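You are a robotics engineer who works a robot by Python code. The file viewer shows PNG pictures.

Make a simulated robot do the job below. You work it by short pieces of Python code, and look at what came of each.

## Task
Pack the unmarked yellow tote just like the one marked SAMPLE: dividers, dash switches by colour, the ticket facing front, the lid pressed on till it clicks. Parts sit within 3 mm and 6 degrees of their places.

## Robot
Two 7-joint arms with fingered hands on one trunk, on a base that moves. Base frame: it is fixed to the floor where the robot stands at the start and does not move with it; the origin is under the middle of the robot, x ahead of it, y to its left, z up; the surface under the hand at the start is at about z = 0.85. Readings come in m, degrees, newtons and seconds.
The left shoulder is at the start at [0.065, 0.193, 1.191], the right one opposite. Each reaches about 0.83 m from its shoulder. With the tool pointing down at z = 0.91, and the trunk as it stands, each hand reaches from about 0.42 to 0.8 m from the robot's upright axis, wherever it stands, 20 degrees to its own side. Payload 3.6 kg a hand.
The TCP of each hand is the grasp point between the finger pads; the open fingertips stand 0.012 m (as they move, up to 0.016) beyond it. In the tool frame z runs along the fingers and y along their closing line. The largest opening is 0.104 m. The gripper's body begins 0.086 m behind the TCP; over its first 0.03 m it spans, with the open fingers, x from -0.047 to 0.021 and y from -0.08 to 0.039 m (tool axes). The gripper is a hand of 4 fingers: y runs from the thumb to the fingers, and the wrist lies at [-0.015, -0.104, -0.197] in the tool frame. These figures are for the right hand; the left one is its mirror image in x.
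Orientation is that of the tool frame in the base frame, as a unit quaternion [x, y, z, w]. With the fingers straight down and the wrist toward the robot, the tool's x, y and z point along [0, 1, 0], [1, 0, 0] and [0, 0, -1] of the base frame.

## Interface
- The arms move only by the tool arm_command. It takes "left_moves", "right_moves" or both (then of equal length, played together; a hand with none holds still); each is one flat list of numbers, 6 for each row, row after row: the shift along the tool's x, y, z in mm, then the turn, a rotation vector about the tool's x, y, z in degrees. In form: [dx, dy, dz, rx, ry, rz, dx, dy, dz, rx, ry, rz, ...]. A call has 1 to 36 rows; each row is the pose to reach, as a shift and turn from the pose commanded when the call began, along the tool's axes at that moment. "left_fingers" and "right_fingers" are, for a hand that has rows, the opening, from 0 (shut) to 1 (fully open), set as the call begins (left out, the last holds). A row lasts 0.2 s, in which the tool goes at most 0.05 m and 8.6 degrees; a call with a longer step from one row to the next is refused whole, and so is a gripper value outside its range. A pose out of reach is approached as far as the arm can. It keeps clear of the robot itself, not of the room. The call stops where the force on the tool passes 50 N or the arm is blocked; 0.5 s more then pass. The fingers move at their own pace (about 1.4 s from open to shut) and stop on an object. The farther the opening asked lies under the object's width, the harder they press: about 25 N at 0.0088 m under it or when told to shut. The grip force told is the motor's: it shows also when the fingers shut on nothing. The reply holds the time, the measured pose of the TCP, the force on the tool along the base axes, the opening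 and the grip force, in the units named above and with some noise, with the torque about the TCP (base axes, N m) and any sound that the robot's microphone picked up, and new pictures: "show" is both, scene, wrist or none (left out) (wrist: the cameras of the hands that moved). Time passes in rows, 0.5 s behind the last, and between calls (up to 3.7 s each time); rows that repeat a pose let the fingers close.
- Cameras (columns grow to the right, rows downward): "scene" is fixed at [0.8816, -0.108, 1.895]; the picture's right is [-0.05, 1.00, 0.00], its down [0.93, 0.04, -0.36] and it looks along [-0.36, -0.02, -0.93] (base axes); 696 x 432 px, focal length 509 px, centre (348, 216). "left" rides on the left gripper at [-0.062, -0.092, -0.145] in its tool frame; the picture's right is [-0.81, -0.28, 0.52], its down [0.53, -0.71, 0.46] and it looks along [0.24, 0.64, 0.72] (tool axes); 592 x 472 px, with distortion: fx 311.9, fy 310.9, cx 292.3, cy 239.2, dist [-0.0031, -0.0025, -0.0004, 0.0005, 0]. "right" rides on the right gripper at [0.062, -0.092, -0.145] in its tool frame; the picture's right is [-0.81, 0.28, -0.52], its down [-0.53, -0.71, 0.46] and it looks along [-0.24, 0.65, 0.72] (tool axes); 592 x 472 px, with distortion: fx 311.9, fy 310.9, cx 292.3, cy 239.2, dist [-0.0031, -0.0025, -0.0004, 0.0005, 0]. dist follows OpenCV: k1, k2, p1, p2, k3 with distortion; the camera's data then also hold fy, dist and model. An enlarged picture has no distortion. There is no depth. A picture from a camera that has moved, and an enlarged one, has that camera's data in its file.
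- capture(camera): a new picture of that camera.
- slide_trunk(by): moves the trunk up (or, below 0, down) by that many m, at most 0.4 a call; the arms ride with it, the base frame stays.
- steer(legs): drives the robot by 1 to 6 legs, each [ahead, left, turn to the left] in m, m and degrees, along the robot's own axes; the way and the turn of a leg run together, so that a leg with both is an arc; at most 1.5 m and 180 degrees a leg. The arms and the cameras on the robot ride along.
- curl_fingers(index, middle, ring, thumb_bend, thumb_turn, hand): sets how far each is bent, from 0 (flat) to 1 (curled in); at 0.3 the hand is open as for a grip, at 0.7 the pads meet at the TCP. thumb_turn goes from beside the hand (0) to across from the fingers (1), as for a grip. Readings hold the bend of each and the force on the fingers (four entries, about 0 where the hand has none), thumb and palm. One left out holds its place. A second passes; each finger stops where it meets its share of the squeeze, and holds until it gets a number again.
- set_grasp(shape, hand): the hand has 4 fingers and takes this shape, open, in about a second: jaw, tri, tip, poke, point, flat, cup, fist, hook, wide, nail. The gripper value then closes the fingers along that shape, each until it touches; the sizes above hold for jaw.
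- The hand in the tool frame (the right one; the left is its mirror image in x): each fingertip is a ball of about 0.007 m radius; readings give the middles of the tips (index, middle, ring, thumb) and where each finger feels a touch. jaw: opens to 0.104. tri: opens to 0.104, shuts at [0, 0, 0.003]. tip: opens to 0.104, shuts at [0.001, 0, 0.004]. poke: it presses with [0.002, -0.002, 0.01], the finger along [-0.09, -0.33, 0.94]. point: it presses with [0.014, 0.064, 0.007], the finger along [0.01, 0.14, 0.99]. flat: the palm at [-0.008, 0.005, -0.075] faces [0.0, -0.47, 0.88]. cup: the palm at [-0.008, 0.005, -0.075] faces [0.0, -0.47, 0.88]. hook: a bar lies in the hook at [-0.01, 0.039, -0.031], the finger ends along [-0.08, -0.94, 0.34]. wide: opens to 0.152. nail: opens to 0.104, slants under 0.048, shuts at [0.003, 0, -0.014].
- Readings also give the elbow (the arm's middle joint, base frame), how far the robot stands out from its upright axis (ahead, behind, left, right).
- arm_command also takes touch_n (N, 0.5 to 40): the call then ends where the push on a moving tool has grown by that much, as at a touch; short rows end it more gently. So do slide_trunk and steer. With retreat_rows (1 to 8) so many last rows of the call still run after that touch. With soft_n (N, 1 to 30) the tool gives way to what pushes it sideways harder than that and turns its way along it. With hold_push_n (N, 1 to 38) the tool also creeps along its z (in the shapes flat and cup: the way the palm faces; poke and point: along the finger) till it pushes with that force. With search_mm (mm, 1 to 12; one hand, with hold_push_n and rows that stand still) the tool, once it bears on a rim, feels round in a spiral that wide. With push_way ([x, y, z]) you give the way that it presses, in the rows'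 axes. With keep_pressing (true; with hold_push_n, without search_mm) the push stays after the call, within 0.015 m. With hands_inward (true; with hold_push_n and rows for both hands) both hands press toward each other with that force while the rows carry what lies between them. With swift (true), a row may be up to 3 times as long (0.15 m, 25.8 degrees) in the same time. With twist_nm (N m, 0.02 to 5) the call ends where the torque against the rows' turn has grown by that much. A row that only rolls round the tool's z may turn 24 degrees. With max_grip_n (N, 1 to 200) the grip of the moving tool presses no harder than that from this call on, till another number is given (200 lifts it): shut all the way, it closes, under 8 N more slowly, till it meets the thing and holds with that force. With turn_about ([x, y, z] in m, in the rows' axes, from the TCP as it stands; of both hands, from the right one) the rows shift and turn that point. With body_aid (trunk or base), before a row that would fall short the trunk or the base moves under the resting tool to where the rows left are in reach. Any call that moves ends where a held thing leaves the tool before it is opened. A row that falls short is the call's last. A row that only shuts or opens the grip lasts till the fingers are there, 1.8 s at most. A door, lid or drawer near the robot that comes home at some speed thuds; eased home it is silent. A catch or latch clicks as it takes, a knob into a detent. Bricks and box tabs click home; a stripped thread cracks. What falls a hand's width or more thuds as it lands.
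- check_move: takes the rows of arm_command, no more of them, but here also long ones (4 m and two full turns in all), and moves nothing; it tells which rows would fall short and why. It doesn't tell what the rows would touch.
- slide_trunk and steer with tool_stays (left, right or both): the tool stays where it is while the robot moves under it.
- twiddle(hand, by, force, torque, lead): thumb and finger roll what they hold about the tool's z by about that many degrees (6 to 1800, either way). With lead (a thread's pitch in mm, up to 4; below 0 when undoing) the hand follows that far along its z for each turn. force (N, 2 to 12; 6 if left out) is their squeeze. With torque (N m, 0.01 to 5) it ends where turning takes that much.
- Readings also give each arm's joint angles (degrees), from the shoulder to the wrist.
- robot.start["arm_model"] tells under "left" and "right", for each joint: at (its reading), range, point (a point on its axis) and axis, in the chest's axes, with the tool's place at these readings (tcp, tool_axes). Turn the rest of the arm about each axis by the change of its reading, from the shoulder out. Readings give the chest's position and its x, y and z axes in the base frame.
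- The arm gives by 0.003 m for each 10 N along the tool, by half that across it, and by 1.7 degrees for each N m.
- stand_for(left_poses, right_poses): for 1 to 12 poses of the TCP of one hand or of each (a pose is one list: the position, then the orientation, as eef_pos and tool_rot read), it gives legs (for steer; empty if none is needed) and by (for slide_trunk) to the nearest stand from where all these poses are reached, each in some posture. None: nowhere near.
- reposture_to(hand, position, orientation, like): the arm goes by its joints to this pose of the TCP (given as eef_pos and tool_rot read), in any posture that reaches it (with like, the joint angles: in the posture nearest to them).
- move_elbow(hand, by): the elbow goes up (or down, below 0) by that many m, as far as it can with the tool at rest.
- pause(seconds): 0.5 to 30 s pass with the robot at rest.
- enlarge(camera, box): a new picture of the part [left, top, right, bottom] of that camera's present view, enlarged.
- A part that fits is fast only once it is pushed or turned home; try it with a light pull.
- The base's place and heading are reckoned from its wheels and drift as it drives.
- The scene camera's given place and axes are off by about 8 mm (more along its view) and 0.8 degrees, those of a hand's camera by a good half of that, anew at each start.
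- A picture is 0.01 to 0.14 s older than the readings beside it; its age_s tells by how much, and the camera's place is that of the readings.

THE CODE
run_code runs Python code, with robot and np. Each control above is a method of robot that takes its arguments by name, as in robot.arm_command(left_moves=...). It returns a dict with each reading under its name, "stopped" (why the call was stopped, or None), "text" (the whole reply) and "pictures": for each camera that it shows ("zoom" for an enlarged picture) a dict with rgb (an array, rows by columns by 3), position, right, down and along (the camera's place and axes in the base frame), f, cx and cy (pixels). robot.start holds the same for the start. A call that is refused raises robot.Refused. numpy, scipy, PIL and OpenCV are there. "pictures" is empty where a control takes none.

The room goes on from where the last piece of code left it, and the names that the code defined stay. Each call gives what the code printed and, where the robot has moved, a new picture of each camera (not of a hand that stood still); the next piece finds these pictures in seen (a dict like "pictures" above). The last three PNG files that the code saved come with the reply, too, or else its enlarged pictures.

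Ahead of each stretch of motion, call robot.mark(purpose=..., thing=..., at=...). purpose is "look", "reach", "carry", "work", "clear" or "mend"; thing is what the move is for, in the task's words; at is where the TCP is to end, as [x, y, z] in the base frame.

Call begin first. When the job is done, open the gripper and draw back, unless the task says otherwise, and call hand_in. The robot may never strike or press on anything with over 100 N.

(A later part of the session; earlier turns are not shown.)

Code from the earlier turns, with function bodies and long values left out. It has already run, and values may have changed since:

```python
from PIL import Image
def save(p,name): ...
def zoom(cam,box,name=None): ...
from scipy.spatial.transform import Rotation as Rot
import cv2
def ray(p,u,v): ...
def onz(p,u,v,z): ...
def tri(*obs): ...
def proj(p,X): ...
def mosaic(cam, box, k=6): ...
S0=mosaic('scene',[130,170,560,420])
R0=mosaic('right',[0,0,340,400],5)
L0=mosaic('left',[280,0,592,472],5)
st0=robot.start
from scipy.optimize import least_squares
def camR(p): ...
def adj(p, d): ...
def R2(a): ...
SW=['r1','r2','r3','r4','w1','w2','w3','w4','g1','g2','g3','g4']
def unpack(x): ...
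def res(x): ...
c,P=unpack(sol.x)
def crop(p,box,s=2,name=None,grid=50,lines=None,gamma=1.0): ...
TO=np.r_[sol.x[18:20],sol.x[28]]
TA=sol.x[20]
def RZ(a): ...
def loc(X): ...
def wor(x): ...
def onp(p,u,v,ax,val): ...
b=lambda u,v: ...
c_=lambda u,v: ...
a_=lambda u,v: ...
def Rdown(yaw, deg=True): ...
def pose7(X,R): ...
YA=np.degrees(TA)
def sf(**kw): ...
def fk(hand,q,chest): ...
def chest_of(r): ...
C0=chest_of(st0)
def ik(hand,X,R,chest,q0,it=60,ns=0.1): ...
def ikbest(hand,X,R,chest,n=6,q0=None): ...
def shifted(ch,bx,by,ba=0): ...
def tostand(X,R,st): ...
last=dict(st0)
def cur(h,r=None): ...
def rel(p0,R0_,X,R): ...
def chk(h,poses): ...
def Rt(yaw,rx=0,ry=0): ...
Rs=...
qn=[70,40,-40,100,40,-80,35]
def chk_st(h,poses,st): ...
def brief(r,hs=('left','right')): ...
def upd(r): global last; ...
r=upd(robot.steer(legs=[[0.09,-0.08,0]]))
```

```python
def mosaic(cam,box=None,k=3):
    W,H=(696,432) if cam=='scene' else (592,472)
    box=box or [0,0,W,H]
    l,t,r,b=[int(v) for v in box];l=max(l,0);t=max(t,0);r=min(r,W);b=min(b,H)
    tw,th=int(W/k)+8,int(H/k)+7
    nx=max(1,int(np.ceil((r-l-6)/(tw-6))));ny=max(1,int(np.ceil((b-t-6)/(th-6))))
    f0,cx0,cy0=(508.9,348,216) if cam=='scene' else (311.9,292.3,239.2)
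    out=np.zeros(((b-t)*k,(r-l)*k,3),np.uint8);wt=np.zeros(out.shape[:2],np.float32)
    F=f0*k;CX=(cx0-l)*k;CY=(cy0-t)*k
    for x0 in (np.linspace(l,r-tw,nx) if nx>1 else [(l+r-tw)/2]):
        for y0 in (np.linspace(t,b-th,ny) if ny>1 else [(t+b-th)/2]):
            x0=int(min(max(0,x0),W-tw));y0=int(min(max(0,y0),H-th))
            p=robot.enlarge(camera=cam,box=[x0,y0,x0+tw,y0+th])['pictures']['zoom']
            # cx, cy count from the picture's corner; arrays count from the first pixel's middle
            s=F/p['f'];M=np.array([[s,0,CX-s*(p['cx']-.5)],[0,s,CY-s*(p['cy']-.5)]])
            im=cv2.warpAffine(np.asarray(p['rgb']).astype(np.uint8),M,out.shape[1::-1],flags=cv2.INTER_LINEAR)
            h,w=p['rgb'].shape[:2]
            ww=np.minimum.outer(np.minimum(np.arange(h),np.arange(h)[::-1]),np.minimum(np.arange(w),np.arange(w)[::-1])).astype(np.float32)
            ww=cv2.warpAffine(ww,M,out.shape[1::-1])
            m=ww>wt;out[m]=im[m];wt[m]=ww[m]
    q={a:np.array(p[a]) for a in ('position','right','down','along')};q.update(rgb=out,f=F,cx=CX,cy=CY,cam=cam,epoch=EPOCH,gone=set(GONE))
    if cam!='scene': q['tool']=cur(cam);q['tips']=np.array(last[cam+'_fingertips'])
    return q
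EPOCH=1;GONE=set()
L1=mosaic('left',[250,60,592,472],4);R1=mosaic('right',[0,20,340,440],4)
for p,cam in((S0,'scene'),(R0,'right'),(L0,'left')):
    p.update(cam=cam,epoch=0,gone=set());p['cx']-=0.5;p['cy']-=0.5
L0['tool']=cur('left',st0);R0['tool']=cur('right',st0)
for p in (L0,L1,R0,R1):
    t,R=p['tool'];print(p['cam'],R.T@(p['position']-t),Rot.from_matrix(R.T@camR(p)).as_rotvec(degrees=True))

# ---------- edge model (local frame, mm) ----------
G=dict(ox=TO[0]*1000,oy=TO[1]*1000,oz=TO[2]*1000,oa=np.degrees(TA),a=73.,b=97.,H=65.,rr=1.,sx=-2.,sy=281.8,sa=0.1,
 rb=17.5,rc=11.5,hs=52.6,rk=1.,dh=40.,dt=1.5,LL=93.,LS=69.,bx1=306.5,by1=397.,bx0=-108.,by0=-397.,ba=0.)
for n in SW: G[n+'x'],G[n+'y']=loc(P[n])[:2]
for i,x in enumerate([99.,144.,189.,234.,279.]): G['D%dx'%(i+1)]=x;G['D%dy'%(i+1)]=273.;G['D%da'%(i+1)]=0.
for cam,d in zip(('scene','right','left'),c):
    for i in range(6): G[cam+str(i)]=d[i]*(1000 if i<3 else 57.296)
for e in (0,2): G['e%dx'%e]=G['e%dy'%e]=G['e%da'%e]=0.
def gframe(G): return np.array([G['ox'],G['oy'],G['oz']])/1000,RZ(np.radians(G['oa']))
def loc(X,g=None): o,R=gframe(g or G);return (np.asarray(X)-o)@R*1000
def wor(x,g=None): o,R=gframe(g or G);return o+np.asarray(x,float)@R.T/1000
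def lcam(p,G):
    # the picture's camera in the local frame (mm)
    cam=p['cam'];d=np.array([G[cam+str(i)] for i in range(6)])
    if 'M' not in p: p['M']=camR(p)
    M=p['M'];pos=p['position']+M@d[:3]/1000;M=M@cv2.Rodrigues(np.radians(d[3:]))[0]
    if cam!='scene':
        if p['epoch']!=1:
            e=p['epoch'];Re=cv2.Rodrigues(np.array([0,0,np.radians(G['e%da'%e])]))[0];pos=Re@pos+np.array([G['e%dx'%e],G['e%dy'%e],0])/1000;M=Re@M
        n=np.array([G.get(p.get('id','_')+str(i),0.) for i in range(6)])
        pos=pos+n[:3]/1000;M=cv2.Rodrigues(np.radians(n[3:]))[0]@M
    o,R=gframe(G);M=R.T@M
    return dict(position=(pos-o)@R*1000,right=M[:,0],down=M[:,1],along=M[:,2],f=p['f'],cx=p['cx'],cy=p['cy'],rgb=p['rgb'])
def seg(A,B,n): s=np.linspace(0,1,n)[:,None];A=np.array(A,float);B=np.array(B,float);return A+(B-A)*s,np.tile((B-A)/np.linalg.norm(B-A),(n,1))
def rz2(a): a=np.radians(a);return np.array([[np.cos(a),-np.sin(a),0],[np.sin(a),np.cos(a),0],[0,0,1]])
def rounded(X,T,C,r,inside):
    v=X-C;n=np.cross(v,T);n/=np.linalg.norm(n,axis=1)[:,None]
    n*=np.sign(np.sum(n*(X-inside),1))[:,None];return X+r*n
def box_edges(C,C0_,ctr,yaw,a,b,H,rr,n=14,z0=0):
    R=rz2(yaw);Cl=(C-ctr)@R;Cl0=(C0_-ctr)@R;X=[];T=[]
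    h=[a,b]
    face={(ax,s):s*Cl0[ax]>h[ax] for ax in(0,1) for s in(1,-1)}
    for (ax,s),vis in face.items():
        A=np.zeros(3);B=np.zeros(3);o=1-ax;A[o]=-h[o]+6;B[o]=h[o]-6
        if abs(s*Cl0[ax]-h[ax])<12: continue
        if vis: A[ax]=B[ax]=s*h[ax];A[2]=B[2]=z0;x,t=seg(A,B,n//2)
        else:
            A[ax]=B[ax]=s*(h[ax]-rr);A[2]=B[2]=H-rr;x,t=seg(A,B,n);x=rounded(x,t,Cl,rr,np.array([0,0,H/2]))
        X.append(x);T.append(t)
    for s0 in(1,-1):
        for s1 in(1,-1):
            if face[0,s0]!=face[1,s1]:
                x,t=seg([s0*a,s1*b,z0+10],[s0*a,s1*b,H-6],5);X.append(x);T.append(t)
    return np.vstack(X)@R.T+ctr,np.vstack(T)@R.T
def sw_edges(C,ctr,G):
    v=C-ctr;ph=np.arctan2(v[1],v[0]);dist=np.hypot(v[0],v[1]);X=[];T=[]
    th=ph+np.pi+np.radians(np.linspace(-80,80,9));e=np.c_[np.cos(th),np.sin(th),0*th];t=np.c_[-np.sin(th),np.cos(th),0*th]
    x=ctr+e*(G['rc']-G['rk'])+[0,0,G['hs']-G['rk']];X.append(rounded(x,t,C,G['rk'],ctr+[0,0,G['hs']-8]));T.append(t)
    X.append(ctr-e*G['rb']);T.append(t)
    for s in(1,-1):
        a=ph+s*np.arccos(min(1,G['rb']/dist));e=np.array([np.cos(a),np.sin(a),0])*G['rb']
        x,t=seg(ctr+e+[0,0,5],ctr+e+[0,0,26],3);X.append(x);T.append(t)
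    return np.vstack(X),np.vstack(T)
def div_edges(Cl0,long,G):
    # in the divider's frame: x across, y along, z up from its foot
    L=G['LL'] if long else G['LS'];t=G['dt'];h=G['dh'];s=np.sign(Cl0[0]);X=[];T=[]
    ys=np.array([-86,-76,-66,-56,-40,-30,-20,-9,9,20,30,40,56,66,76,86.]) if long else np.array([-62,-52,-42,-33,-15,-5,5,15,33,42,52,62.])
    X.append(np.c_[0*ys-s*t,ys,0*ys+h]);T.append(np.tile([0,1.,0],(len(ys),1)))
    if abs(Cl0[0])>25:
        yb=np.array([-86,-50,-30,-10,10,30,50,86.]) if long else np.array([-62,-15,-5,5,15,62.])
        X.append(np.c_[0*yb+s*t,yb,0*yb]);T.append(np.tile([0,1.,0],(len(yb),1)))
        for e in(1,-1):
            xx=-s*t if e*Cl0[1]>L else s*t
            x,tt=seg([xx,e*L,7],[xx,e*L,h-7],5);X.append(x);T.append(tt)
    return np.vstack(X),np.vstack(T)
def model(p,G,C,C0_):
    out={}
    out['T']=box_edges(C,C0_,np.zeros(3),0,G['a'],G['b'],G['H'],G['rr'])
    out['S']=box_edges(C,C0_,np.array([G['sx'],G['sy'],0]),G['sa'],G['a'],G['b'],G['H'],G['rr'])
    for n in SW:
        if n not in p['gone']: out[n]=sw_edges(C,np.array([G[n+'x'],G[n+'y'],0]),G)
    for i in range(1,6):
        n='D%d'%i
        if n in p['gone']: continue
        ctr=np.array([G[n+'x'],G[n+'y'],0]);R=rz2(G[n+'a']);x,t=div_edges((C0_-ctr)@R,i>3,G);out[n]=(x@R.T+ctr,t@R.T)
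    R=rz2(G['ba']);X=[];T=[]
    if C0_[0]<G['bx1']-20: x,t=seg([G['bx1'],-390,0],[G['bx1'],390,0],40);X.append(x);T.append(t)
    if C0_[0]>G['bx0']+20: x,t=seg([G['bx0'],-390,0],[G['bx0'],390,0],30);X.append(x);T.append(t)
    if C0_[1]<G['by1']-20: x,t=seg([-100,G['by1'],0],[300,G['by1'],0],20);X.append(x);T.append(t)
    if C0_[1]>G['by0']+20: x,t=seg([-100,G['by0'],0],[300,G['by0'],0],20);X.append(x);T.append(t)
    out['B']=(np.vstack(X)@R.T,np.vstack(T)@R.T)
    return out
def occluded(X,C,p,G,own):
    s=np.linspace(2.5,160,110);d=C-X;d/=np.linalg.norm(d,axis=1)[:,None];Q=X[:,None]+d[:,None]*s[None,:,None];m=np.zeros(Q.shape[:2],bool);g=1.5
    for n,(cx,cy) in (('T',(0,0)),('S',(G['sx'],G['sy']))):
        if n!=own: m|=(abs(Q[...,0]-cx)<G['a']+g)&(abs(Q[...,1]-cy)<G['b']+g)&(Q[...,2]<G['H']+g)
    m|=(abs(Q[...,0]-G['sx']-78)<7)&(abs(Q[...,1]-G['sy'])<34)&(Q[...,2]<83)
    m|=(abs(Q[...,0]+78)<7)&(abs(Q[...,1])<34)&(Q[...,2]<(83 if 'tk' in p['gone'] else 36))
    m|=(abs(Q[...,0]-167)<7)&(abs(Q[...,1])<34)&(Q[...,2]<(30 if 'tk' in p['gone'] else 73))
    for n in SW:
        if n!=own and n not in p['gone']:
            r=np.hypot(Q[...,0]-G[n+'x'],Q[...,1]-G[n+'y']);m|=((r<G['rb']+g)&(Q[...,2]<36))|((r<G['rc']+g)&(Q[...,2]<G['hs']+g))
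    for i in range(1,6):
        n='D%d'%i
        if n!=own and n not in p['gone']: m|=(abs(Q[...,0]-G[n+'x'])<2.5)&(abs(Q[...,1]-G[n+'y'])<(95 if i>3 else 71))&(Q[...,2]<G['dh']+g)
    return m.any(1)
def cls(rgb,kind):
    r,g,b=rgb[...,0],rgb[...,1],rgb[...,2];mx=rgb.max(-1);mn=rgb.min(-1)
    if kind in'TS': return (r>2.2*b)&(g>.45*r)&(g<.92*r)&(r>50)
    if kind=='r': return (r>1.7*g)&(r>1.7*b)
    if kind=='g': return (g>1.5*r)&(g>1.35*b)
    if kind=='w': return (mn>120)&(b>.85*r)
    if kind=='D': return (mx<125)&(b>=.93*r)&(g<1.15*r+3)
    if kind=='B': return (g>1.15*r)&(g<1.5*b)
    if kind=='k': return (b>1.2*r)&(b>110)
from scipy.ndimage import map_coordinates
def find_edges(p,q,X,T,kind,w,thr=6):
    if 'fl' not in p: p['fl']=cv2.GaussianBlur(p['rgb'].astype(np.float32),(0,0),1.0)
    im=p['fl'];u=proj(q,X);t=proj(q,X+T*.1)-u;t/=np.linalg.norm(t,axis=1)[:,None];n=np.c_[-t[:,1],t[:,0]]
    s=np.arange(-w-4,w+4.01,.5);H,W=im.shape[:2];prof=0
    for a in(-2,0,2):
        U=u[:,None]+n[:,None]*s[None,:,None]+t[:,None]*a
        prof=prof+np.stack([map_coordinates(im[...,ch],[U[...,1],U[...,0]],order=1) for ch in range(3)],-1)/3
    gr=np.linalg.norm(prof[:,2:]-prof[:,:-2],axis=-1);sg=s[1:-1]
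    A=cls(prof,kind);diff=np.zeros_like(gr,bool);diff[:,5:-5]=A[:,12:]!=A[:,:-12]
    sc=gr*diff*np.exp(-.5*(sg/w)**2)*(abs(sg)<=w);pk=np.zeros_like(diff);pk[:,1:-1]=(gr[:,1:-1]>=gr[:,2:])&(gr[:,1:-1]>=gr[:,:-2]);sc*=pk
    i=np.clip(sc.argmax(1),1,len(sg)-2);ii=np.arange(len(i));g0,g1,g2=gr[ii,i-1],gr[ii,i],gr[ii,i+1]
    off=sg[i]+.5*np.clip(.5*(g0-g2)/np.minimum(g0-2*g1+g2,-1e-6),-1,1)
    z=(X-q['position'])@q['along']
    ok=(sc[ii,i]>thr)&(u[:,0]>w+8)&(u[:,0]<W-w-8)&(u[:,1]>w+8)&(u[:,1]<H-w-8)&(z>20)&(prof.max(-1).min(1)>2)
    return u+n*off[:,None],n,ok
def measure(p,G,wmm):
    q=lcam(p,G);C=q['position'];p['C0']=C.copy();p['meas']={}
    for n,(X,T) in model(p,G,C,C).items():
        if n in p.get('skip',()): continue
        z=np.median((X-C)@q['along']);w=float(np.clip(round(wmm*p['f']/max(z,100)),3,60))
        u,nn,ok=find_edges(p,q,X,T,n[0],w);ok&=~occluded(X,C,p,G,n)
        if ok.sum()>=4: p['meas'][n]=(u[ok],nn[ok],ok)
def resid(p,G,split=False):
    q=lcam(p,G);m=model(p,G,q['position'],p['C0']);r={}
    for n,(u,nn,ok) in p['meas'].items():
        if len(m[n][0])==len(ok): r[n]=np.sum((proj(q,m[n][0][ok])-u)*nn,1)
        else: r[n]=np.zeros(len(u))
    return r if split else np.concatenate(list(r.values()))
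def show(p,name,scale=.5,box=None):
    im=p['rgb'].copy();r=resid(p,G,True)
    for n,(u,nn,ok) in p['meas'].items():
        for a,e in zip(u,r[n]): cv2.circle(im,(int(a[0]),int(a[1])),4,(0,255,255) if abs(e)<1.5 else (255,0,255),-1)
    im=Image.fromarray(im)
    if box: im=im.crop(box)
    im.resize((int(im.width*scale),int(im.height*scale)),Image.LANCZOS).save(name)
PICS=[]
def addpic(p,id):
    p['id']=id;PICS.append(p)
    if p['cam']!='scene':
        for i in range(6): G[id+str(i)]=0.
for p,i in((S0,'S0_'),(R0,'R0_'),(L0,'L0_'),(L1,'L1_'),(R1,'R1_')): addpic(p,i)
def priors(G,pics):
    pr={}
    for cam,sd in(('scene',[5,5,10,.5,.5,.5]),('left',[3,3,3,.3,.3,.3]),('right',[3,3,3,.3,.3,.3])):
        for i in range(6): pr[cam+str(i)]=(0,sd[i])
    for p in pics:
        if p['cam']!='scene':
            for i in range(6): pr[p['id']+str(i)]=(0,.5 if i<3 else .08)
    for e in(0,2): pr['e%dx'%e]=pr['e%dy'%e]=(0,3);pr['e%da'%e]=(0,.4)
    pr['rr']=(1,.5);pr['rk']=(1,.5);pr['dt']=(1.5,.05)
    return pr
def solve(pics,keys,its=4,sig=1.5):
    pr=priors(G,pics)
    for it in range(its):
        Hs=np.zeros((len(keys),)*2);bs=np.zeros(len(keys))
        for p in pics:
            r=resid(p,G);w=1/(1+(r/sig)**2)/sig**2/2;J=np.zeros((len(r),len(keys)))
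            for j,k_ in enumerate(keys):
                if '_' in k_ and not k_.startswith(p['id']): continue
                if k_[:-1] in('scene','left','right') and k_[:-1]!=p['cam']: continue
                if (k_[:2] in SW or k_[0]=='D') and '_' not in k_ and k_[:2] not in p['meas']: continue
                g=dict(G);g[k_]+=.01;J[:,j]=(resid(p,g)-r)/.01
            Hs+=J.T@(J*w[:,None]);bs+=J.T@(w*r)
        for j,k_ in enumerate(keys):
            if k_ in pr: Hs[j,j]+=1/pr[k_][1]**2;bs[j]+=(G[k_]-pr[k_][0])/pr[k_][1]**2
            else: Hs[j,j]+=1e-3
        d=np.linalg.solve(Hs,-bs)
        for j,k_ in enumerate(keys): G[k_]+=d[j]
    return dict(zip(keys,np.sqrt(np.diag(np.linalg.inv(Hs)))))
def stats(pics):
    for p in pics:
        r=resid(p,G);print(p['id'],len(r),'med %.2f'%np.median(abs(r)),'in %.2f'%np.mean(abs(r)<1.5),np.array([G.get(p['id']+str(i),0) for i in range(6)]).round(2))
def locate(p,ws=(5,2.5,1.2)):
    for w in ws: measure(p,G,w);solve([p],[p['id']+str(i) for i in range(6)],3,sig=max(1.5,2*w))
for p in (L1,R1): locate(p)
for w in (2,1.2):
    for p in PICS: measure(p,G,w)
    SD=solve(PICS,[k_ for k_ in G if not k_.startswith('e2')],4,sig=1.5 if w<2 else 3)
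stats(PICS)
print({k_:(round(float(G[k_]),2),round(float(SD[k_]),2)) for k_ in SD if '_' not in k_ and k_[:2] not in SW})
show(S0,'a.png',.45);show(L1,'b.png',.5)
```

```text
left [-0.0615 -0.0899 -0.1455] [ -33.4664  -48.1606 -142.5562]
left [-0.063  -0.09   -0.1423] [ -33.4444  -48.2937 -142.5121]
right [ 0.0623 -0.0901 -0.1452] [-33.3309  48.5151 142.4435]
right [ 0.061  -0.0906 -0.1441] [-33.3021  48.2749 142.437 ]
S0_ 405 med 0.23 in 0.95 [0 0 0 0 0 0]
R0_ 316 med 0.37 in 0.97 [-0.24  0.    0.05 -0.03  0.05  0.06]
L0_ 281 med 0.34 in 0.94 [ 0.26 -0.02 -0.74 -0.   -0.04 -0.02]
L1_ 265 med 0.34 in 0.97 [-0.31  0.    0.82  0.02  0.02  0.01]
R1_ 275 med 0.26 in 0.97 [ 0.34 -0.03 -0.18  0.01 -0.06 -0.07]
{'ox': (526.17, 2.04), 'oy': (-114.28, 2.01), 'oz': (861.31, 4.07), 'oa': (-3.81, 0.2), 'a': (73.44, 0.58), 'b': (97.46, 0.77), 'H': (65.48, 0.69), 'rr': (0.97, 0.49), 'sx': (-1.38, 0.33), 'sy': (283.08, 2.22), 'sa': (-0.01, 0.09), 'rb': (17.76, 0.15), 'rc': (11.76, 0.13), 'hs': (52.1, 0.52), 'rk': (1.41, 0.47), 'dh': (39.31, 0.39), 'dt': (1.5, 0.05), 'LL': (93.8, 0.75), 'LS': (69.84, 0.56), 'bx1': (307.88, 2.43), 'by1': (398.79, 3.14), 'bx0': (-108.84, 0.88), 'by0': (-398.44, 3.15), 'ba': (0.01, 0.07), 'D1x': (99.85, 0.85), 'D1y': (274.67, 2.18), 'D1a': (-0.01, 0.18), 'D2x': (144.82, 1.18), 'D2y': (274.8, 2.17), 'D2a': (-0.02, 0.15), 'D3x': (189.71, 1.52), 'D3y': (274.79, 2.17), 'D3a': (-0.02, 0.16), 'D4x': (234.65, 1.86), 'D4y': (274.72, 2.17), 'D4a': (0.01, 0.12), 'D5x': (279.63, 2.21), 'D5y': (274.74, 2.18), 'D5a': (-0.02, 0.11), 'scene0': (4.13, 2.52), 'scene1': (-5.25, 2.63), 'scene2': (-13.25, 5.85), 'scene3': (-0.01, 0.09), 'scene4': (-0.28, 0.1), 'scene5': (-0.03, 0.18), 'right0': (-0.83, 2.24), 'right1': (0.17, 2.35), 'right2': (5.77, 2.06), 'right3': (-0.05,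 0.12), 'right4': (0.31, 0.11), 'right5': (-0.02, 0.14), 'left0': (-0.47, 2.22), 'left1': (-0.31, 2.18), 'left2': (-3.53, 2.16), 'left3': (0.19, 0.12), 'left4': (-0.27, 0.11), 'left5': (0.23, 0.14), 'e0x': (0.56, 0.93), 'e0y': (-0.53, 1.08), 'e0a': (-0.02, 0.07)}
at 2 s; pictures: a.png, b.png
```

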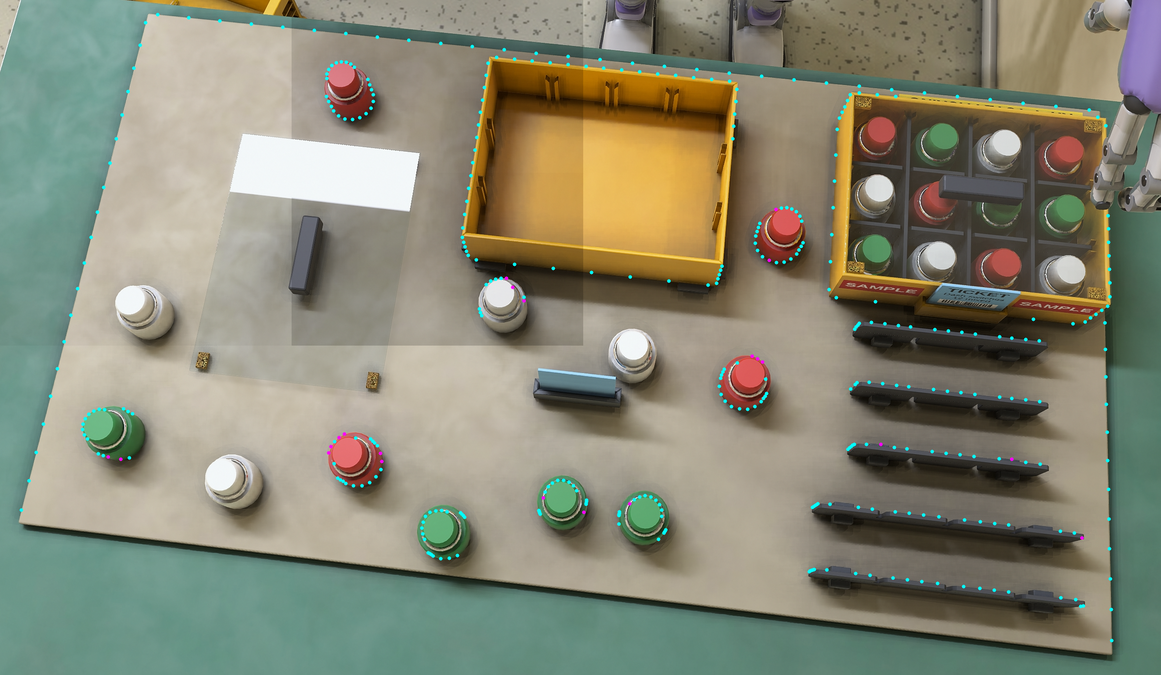

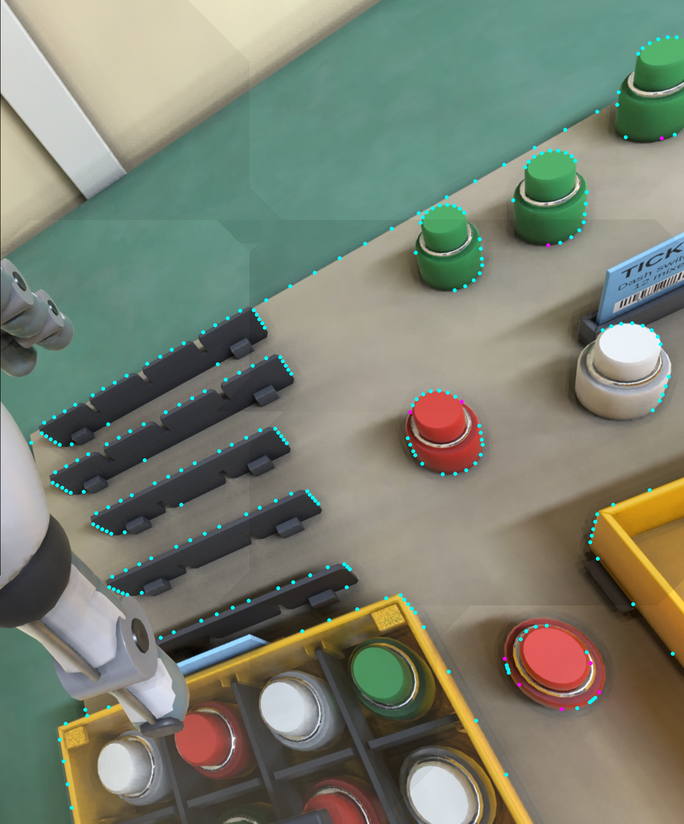

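```python
def priors(G,pics):
    pr={}
    for cam,sd in(('scene',[5,5,10,.5,.5,.5]),('left',[3,3,3,.3,.3,.3]),('right',[3,3,3,.3,.3,.3])):
        for i in range(6): pr[cam+str(i)]=(0,sd[i])
    for p in pics:
        if p['cam']!='scene':
            for i in range(6): pr[p['id']+str(i)]=(0,.9 if i<3 else .12)
    for e in(0,2): pr['e%dx'%e]=pr['e%dy'%e]=(0,3);pr['e%da'%e]=(0,.4)
    pr['rr']=(1,.5);pr['rk']=(1,.5);pr['dt']=(1.5,.05)
    return pr
from scipy.spatial.transform import Slerp
# from here on, poses are (mm, matrix) in the tote's frame
def toL(X,R): o,Rg=gframe(G);return (np.asarray(X)-o)@Rg*1000,Rg.T@R
def readL(h,r=None): return toL(*cur(h,r))
EST={h:readL(h) for h in('left','right')}
def desc(X,R): return '%s yaw %.2f z %s'%(np.round(X,1),np.degrees(np.arctan2(R[1,1],R[0,1])),np.degrees(R[:2,2]).round(2))
def path(p0,way,v=38,w=7.,rad=35,ease=(1,1)):
    # rows along the way, with rounded corners and eased ends
    pts=[np.array(p0[0],float)]+[np.array(a,float) for a,_ in way];Rs_=[p0[1]]+[b for _,b in way]
    n=len(pts);U=[];Q=[]
    Ls_=[max(np.linalg.norm(pts[i+1]-pts[i]),1e-6) for i in range(n-1)]
    cut=[0]+[min(rad,.5*Ls_[i-1] if i>1 else .6*Ls_[0],.5*Ls_[i] if i<n-2 else .6*Ls_[i]) for i in range(1,n-1)]+[0]
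    for i in range(n-1):
        for s in np.linspace(cut[i]/Ls_[i],1-cut[i+1]/Ls_[i],40): U.append(i+s);Q.append(pts[i]+(pts[i+1]-pts[i])*s)
        if i<n-2:
            a=1-cut[i+1]/Ls_[i];b=cut[i+1]/Ls_[i+1];A=pts[i]+(pts[i+1]-pts[i])*a;B=pts[i+1]+(pts[i+2]-pts[i+1])*b
            for s in np.linspace(0,1,30)[1:-1]: U.append((i+a)*(1-s)**2+2*s*(1-s)*(i+1)+s*s*(i+1+b));Q.append(A*(1-s)**2+2*s*(1-s)*pts[i+1]+s*s*B)
    U=np.clip(U,0,n-1);Q=np.array(Q);sl=Slerp(np.arange(n),Rot.from_matrix(np.array(Rs_)));RR=sl(U)
    ds=np.maximum(np.linalg.norm(np.diff(Q,axis=0),axis=1)/v,np.degrees((RR[:-1].inv()*RR[1:]).magnitude())/w)+1e-9
    S=np.r_[0,np.cumsum(ds)];N=max(1,int(np.ceil(S[-1])))
    while True:
        k_=np.arange(N)+.5;sp=np.ones(N)
        if ease[0]: sp=np.minimum(sp,(k_+.3)/2.2)
        if ease[1]: sp=np.minimum(sp,(N-k_+.1)/2.8)
        if sp.sum()>=S[-1]: break
        N+=1
    t=np.cumsum(sp)/sp.sum()*S[-1]
    return [(np.array([np.interp(a,S,Q[:,j]) for j in range(3)]),sl(min(n-1,np.interp(a,S,U))).as_matrix()) for a in t]
def rows_of(p0,ps): return [round(float(x),3) for X,R in ps for x in np.r_[p0[1].T@(X-p0[0]),Rot.from_matrix(p0[1].T@R).as_rotvec(degrees=True)]]
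def report(r,hs):
    print('t',r.get('time_s'),'stopped:',r['stopped'])
    for h in hs:
        print(' ',h,desc(*readL(h,r)),'F',r[h+'_force'],'T',r[h+'_ft_torque'],'gap',r[h+'_finger_gap'],'grip',r[h+'_finger_force'],r[h+'_finger forces'],'q',np.round(r[h+'_joint angles']).astype(int).tolist(),'elb',np.round(r[h+'_elbow'],2))
    for k_,v in r.items():
        if k_ not in st0: print('  ',k_,v)
def go(h,way,fingers=None,check=True,v=38,w=7.,rad=35,ease=(1,1),hold=0,**kw):
    ps=path(EST[h],way,v,w,rad,ease);ps+=[ps[-1]]*hold;rows=rows_of(EST[h],ps)
    if check:
        t=robot.check_move(**{h+'_moves':rows})['text']
        if not t.startswith('every row'): raise RuntimeError(t)
    a={h+'_moves':rows}
    if fingers is not None: a[h+'_fingers']=float(fingers)
    r=upd(robot.arm_command(**a,**kw));report(r,[h])
    rd=readL(h)
    if r['stopped'] or 'hold_push_n' in kw or 'soft_n' in kw or np.linalg.norm(rd[0]-ps[-1][0])>4: EST[h]=rd
    else: EST[h]=ps[-1]
    return r
def mark(purpose,thing,X): robot.mark(purpose=purpose,thing=thing,at=[round(float(v),4) for v in wor(X)])
def tips(h): print(h,last[h+'_shape'],(np.array(last[h+'_fingertips'])*1000).round(1).tolist(),last[h+'_bend'])
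X=np.array([G['D5x'],G['D5y']-22,68])
mark('reach','long divider',X-[0,0,33])
r=upd(robot.set_grasp(shape='tri',hand='left'));tips('left')
r=go('left',[(X+[-8,0,60],Rt(0)),(X,Rt(0))],fingers=0.19);tips('left')
```

```text
left tri [[-8.0, 57.5, 2.8], [9.3, 59.5, 4.0], [24.8, -7.0, -51.3], [0.6, -59.0, 1.9]] [0.31, 0.3, 0.93, 0.3, 0.97]
t 5.1 stopped: None
  left [278.6 251.7  68.4] yaw 0.32 z [-0.17  0.16] F [0.1, -0.4, -0.5] T [-0.01, 0.01, 0.02] gap 0.02 grip 0.1 [0.0, 0.0, 0.0, 0.1, 0.0, 0.0] q [91, 19, -40, 50, 37, -66, 12] elb [0.44 0.19 1.08]
   left joints allow a turn about the tool's z of [30.0, -60.0]
left tri [[-9.2, 16.8, 3.7], [9.5, 17.1, 4.2], [24.7, -7.0, -54.5], [-0.3, -17.4, 3.5]] [0.63, 0.62, 0.95, 0.62, 1.0]
at 5 s; pictures: scene, left
```

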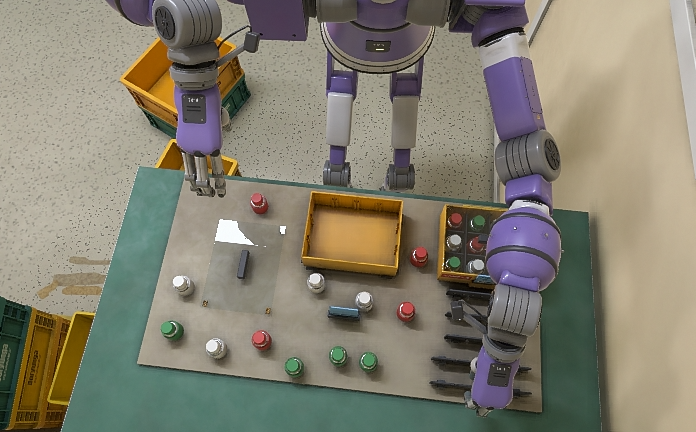

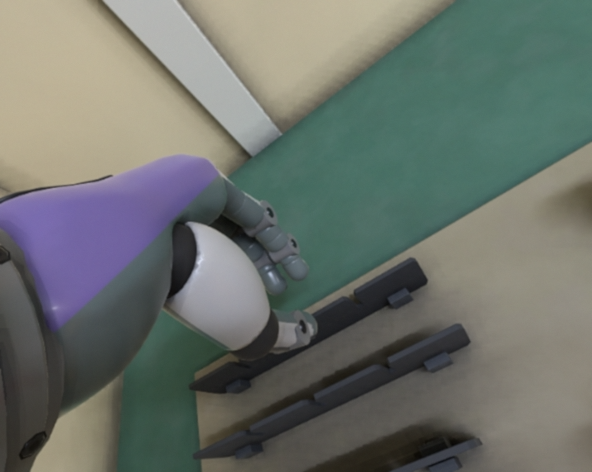

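```python
def HE(h):
    # the camera in the tool frame, as a mean over all pictures of this hand
    ts=[];rs=[]
    for p in PICS:
        if p['cam']==h and p['epoch']==1:
            q=lcam(p,G);X,R=toL(*p['tool']);ts.append(R.T@(q['position']-X));rs.append(R.T@np.stack([q['right'],q['down'],q['along']],1))
    return np.mean(ts,0),Rot.from_matrix(np.array(rs)).mean().as_matrix()
def tool_of(p):
    t,M=HE(p['cam']);q=lcam(p,G);R=np.stack([q['right'],q['down'],q['along']],1)@M.T;return q['position']-R@t,R
def ball(q,X,r=7):
    v=X-q['position'];v/=np.linalg.norm(v);a=np.cross(v,[0.1,0.2,1]);a/=np.linalg.norm(a);b=np.cross(v,a);th=np.linspace(0,2*np.pi,30)[:,None]
    return X+r*(a*np.cos(th)+b*np.sin(th))
def view(p,ctr,half,name,lines=(),out=800,gamma=1.,grid=0):
    q=lcam(p,G);u=proj(q,ctr).astype(int);box=(u[0]-half[0],u[1]-half[1],u[0]+half[0],u[1]+half[1])
    return crop(q,tuple(int(v) for v in box),out/(2*half[0]),name,grid=grid,lines=lines,gamma=gamma)
def side(ims,name):
    o=Image.new('RGB',(sum(i.width for i in ims),max(i.height for i in ims)));x=0
    for i in ims: o.paste(i,(x,0));x+=i.width
    o.save(name)
def refit(pics=None):
    pics=pics or PICS
    for p in pics: measure(p,G,1.2)
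    ids=[p['id'] for p in pics]
    return solve(pics,[k_ for k_ in G if (not k_.startswith('e2') or EPOCH==2) and ('_' not in k_ or k_[:-1] in ids)],3)
L2=mosaic('left',[170,170,500,472],4);addpic(L2,'L2_');locate(L2)
S2=mosaic('scene',[430,350,546,422],6)
SD=refit();stats(PICS)
print({k_:(round(float(G[k_]),2),round(float(SD[k_]),2)) for k_ in ['ox','oy','oz','oa','a','b','H','D5x','D5y','left0','left1','left2']})
X,R=tool_of(L2);print(desc(X,R),HE('left')[0])
tp=L2['tips']*1000@R.T+X
side([view(L2,X,(200,200),None,[ball(lcam(L2,G),t) for t in tp],600),view(S2,X,(150,150),None,[ball(lcam(S2,G),t) for t in tp],600)],'a.png')
show(L2,'b.png',.5)
```

```text
S0_ 400 med 0.24 in 0.95 [0 0 0 0 0 0]
R0_ 317 med 0.39 in 0.97 [-0.12 -0.16 -0.06 -0.04  0.04  0.05]
L0_ 279 med 0.30 in 0.94 [ 0.16  0.11 -0.77 -0.01 -0.11 -0.03]
L1_ 264 med 0.29 in 0.97 [-0.39  0.44  1.1   0.04 -0.01  0.03]
R1_ 276 med 0.29 in 0.97 [ 0.46  0.08 -0.36  0.   -0.07 -0.06]
L2_ 57 med 0.29 in 0.89 [ 0.03 -0.65 -0.08  0.03  0.09 -0.02]
{'ox': (526.5, 2.05), 'oy': (-114.04, 2.03), 'oz': (861.5, 2.75), 'oa': (-3.72, 0.18), 'a': (73.38, 0.32), 'b': (97.4, 0.41), 'H': (65.49, 0.53), 'D5x': (279.45, 1.21), 'D5y': (274.64, 1.19), 'left0': (-0.17, 2.12), 'left1': (-0.59, 2.14), 'left2': (-3.43, 2.13)}
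[278.9 251.2  68.9] yaw 0.14 z [-0.23  0.07] [ -63.0577  -91.8928 -147.1603]
at 5 s; pictures: a.png, b.png
```

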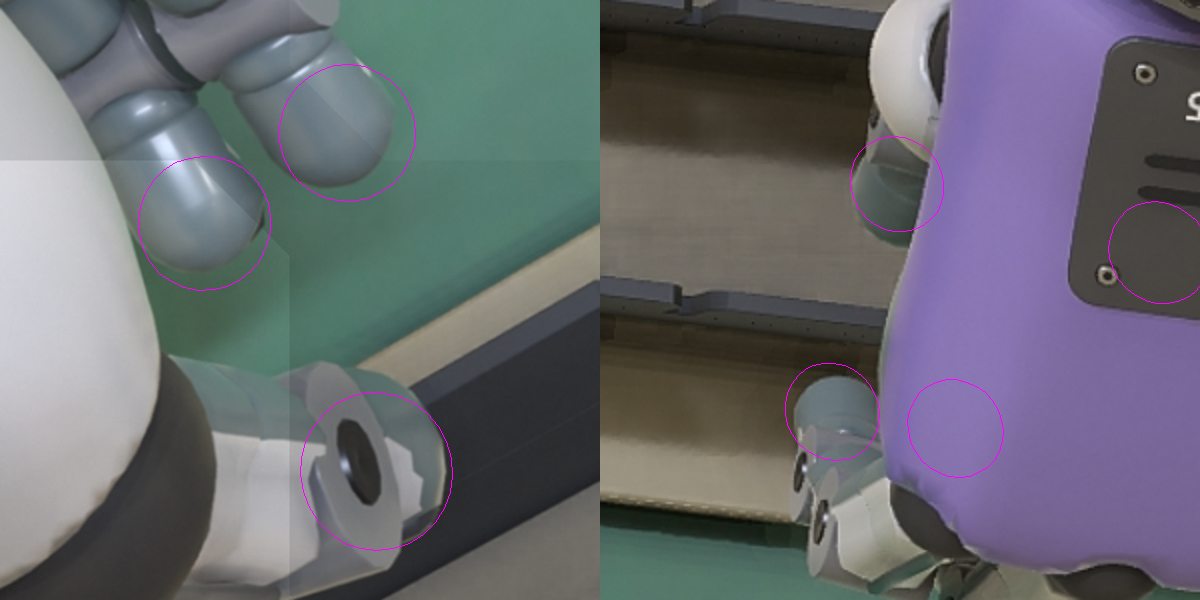

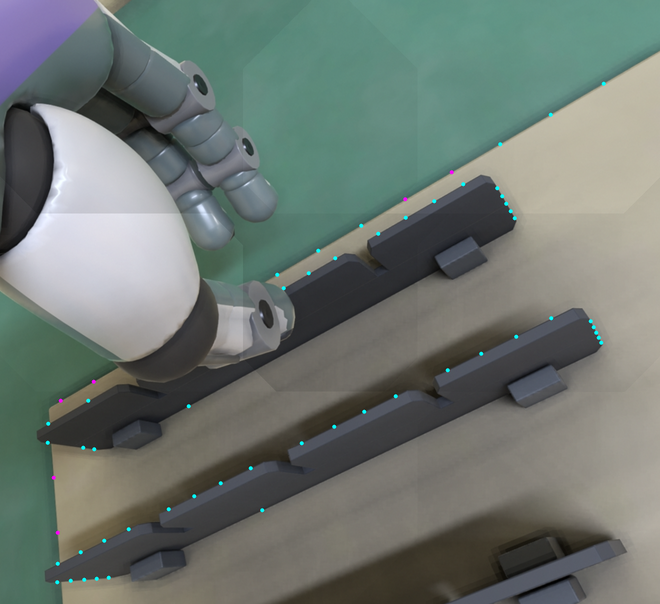

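```python
EST['left']=tool_of(L2)
X=np.array([G['D5x']-1.2,G['D5y']-22,33.5])
r=go('left',[(X,Rt(0))],v=14)
def grip(h,val,n=1,**kw):
    r=upd(robot.arm_command(**{h+'_moves':[0.]*6*n,h+'_fingers':float(val)},**kw));report(r,[h]);tips(h);return r
r=grip('left',0)
```

```text
t 6.6 stopped: None
  left [280.  253.6  33.5] yaw -0.25 z [0.31 0.33] F [0.4, 0.6, -0.8] T [-0.03, -0.04, 0.03] gap 0.02 grip 0.1 [0.0, 0.1, 0.0, 0.1, 0.0, 0.0] q [89, 18, -40, 48, 36, -61, 11] elb [0.43 0.19 1.07]
   left joints allow a turn about the tool's z of [30.0, -50.0]
t 7.9 stopped: None
  left [280.1 254.   33.4] yaw -0.25 z [0.31 0.33] F [-0.3, 0.2, 0.4] T [0.01, 0.01, -0.02] gap 0.0 grip 24.8 [5.8, 9.7, 0.1, 0.0, 15.1, 0.0] q [89, 18, -40, 48, 36, -61, 11] elb [0.43 0.19 1.07]
   left_mean force [0.36, 0.0, 0.36]
   left_touch [[-0.009, -0.0002, 0.0025], [0.0069, -0.0002, 0.0037], None, [-0.0001, -0.0025, 0.0031]]
   right_mean force [0.16, 0.09, -0.45]
   left joints allow a turn about the tool's z of [30.0, -50.0]
left tri [[-8.6, 5.3, 3.2], [7.7, 4.6, 4.0], [25.3, -6.7, -56.7], [0.0, -7.9, 3.0]] [0.71, 0.7, 0.96, 0.69, 1.0]
at 8 s; pictures: scene, left
```

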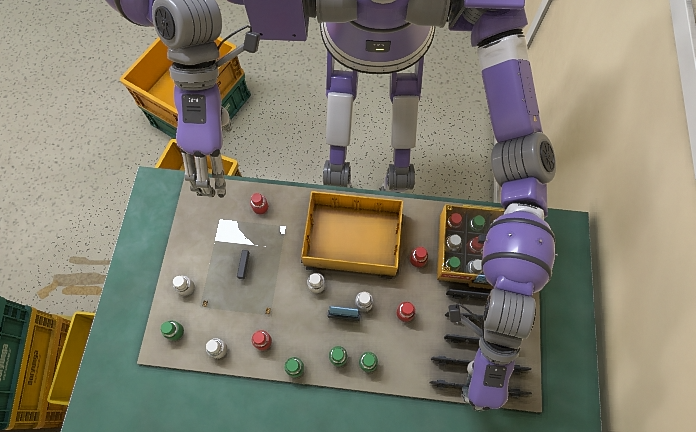

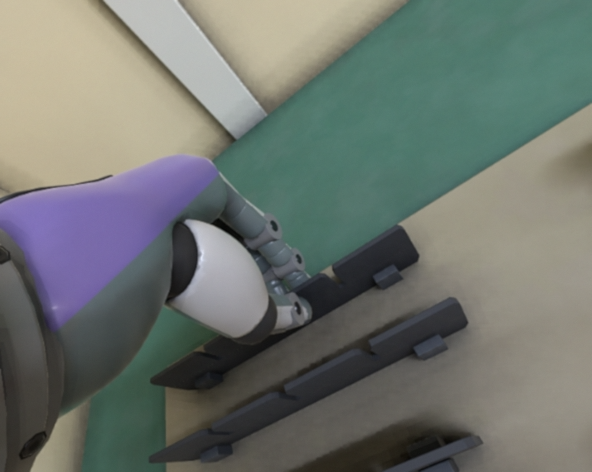

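```python
L3=mosaic('left',[140,200,500,472],4);L3['gone'].add('D5');addpic(L3,'L3_');locate(L3)
X,R=tool_of(L3);print(desc(X,R));stats([L3])
EST['left']=(X,R)
GONE.add('D5')
mark('carry','long divider',[24,-22,36.5])
r=go('left',[(X+[0,0,88],R),(np.array([140,50,123.]),Rt(0)),(np.array([25,-22,108.]),Rt(0))],rad=45);tips('left')
```

```text
[279.3 253.9  33.3] yaw -0.28 z [0.35 0.24]
L3_ 35 med 0.57 in 0.77 [-0.36  0.91 -0.83  0.05  0.09  0.  ]
t 11.4 stopped: None
  left [ 24.5 -22.1 107.4] yaw 0.16 z [ 0.01 -0.32] F [0.1, -0.6, 0.3] T [0.0, -0.01, 0.0] gap 0.0 grip 24.8 [11.4, 12.3, 0.0, 0.0, 23.8, 0.0] q [88, 12, -68, 115, 31, -109, 74] elb [0.43 0.15 1.06]
   left_touch [[-0.0095, 0.0009, 0.0025], [0.009, -0.0003, 0.0038], None, [0.0003, -0.0021, 0.0031]]
   left joints allow a turn about the tool's z of [230.0, -100.0]
left tri [[-10.2, 4.8, 2.7], [9.5, 3.8, 4.0], [25.1, -4.3, -66.3], [-0.1, -6.6, 1.5]] [0.71, 0.71, 1.0, 0.7, 1.0]
at 11 s; pictures: scene, left, 156_zoom.png, 157_zoom.png, 158_zoom.png
```

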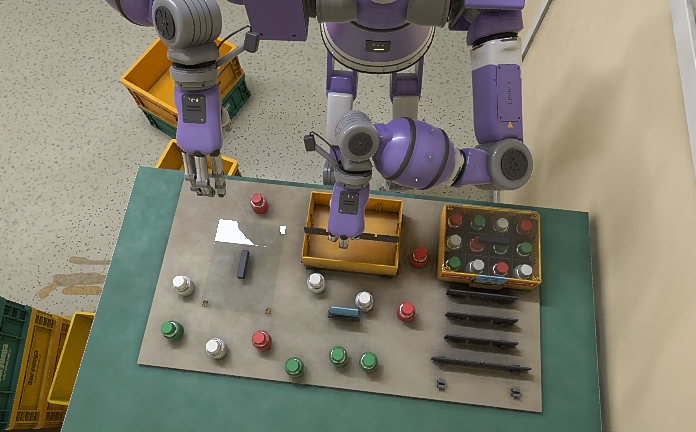

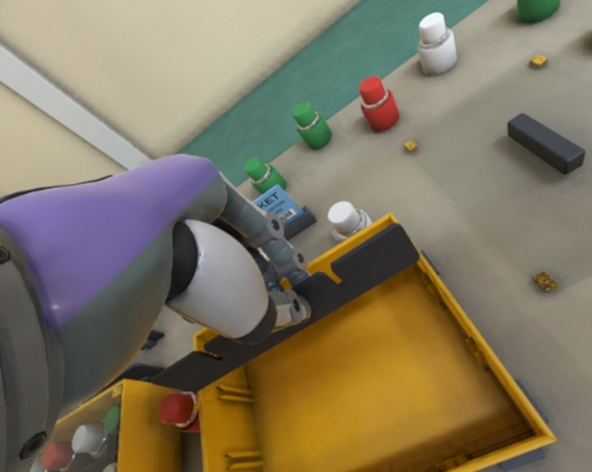

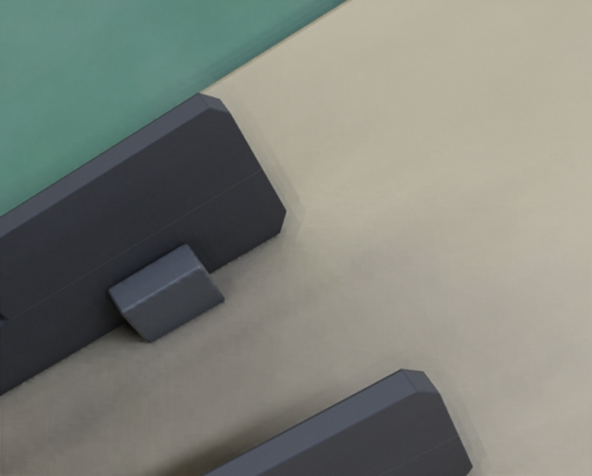

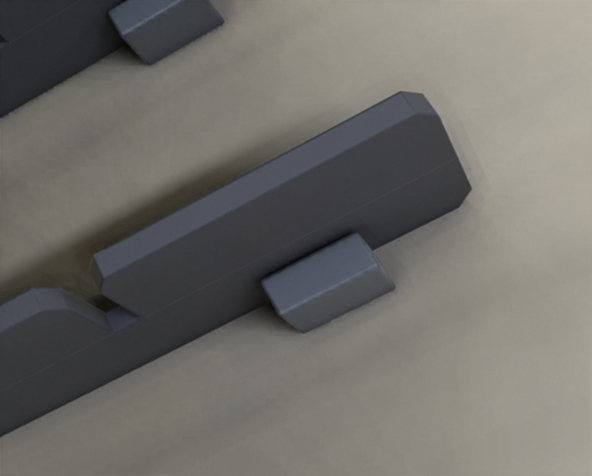

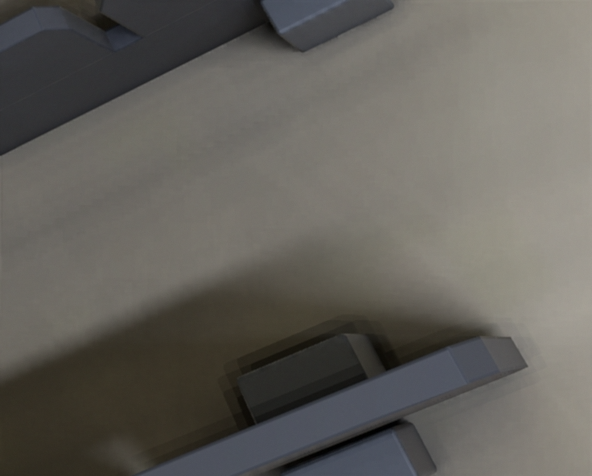

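```python
L4=mosaic('left',[130,0,592,472],4);addpic(L4,'L4_');locate(L4)
S4=mosaic('scene',[292,185,412,285],6);S4['id']='S4_'
R4=mosaic('right',[0,100,200,400],4);addpic(R4,'R4_');locate(R4)
def div_outline(long):
    L=G['LL'] if long else G['LS'];h=G['dh'];c=3
    top=[(-L,h-c),(-L+c,h)];bot=[(L,c),(L-c,0)]
    if long:
        for y in(-48.1,0,48.1): top+=[(y-5.2,h),(y-2.2,h-c),(y-2.2,h/2),(y+2.2,h/2),(y+2.2,h-c),(y+5.2,h)]
    else:
        for y in(24.05,-24.05): bot+=[(y+5.2,0),(y+2.2,c),(y+2.2,h/2),(y-2.2,h/2),(y-2.2,c),(y-5.2,0)]
    o=top+[(L-c,h),(L,h-c)]+bot+[(-L+c,0),(-L,c),top[0]]
    return [np.array([[s*G['dt'],y,z] for y,z in o]) for s in(1,-1)]
def held_edges(Cl0,long):
    L=G['LL'] if long else G['LS'];t=G['dt'];h=G['dh'];s=np.sign(Cl0[0]);X=[];T=[]
    ys=np.arange(-L+7,L-6,4.)
    nt=np.array([-48,0,48]) if long else np.array([999]);nb=np.array([999]) if long else np.array([-24,24])
    yt=ys[np.abs(ys[:,None]-nt).min(1)>8];yb=ys[np.abs(ys[:,None]-nb).min(1)>8]
    X.append(np.c_[0*yt-s*t,yt,0*yt+h]);T.append(np.tile([0,1.,0],(len(yt),1)))
    X.append(np.c_[0*yb+s*t,yb,0*yb]);T.append(np.tile([0,1.,0],(len(yb),1)))
    for e in(1,-1):
        x,tt=seg([-s*t if e*Cl0[1]>L else s*t,e*L,6],[-s*t if e*Cl0[1]>L else s*t,e*L,h-6],9);X.append(x);T.append(tt)
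    return np.vstack(X),np.vstack(T)
def hand_hides(X,C,tool,side_=1,extra=0):
    # a rough hull of the hand, in the tool frame
    s=np.linspace(0,130,60);d=C-X;d/=np.linalg.norm(d,axis=1)[:,None];Q=(X[:,None]+d[:,None]*s[None,:,None]-tool[0])@tool[1]
    up=np.maximum(0,-Q[...,2]);return ((Q[...,2]<12)&(abs(Q[...,0]-side_*up*.1)<19+extra+.2*up)&(Q[...,1]>-17-np.minimum(up,50)*1.1)&(Q[...,1]<17+np.minimum(up,30))&(up<110)&(np.linalg.norm(Q-(C-tool[0])@tool[1],axis=-1)>60)).any(1)
def fit_obj(pics,X0,R0_,edges,kind,tool,ws=(6,3,1.5,1),sd=(3,3,3,4,4,4),hide=True):
    x=np.zeros(6);mk=lambda x:(X0+x[:3],Rot.from_rotvec(x[3:],degrees=True).as_matrix()@R0_)
    qs=[lcam(p,G) for p in pics]
    for w in ws:
        Xo,Ro=mk(x);ms=[]
        for p,q in zip(pics,qs):
            E,T=edges((q['position']-Xo)@Ro);W=E@Ro.T+Xo;z=np.linalg.norm(Xo-q['position'])
            u,n,ok=find_edges(p,q,W,T@Ro.T,kind,float(np.clip(round(w*p['f']/z),3,60)))
            if hide: ok&=~hand_hides(W,q['position'],tool)
            ms.append((E[ok],u[ok],n[ok]));p['hm']=u[ok]
        def f(x,split=False):
            Xo,Ro=mk(x);r=[np.sum((proj(q,E@Ro.T+Xo)-u)*n,1) for q,(E,u,n) in zip(qs,ms)]
            return r if split else np.r_[np.concatenate(r)/max(1.,w),x/np.array(sd)*.7]
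        s=least_squares(f,x,loss='cauchy',x_scale=1.);x=s.x
    print('  fit',[(len(r),round(float(np.median(abs(r))),2) if len(r) else None,int((abs(r)<1.5).sum())) for r in f(x,True)],'sd',np.sqrt(np.diag(np.linalg.inv(s.jac.T@s.jac))).round(2))
    return mk(x)
def odesc(X,R): return '%s turn(x,y,z) %s'%(X.round(1),Rot.from_matrix(R).as_rotvec(degrees=True).round(2))
stats([L4,R4]);TL=tool_of(L4);print('tool',desc(*TL))
Xo,Ro=fit_obj([L4,S4,R4],TL[0]+[-1,21,-33.5],np.eye(3),lambda C:held_edges(C,True),'D',TL)
print('divider',odesc(Xo,Ro))
ol=[o@Ro.T+Xo for o in div_outline(True)]
side([view(L4,Xo+[0,-25,20],(600,450),None,ol,700),view(S4,Xo+[0,0,20],(340,255),None,ol,700)],'a.png')
crop(R4,(0,0,800,1200),.6,'b.png',grid=100)
```

```text
L4_ 134 med 0.72 in 0.81 [ 0.18  0.99 -0.71 -0.02 -0.   -0.02]
R4_ 100 med 0.29 in 0.98 [ 0.54  0.07 -0.06 -0.01 -0.05 -0.06]
tool [ 25.3 -21.7 107.6] yaw 0.11 z [-0.1  -0.26]
  fit [(12, 0.06, 11), (7, 0.22, 7), (2, 0.04, 2)] sd [3.21 0.44 1.05 0.79 4.7  0.56]
divider [25.  -1.7 74.5] turn(x,y,z) [-1.73  2.08  0.44]
at 11 s; pictures: a.png, b.png
```

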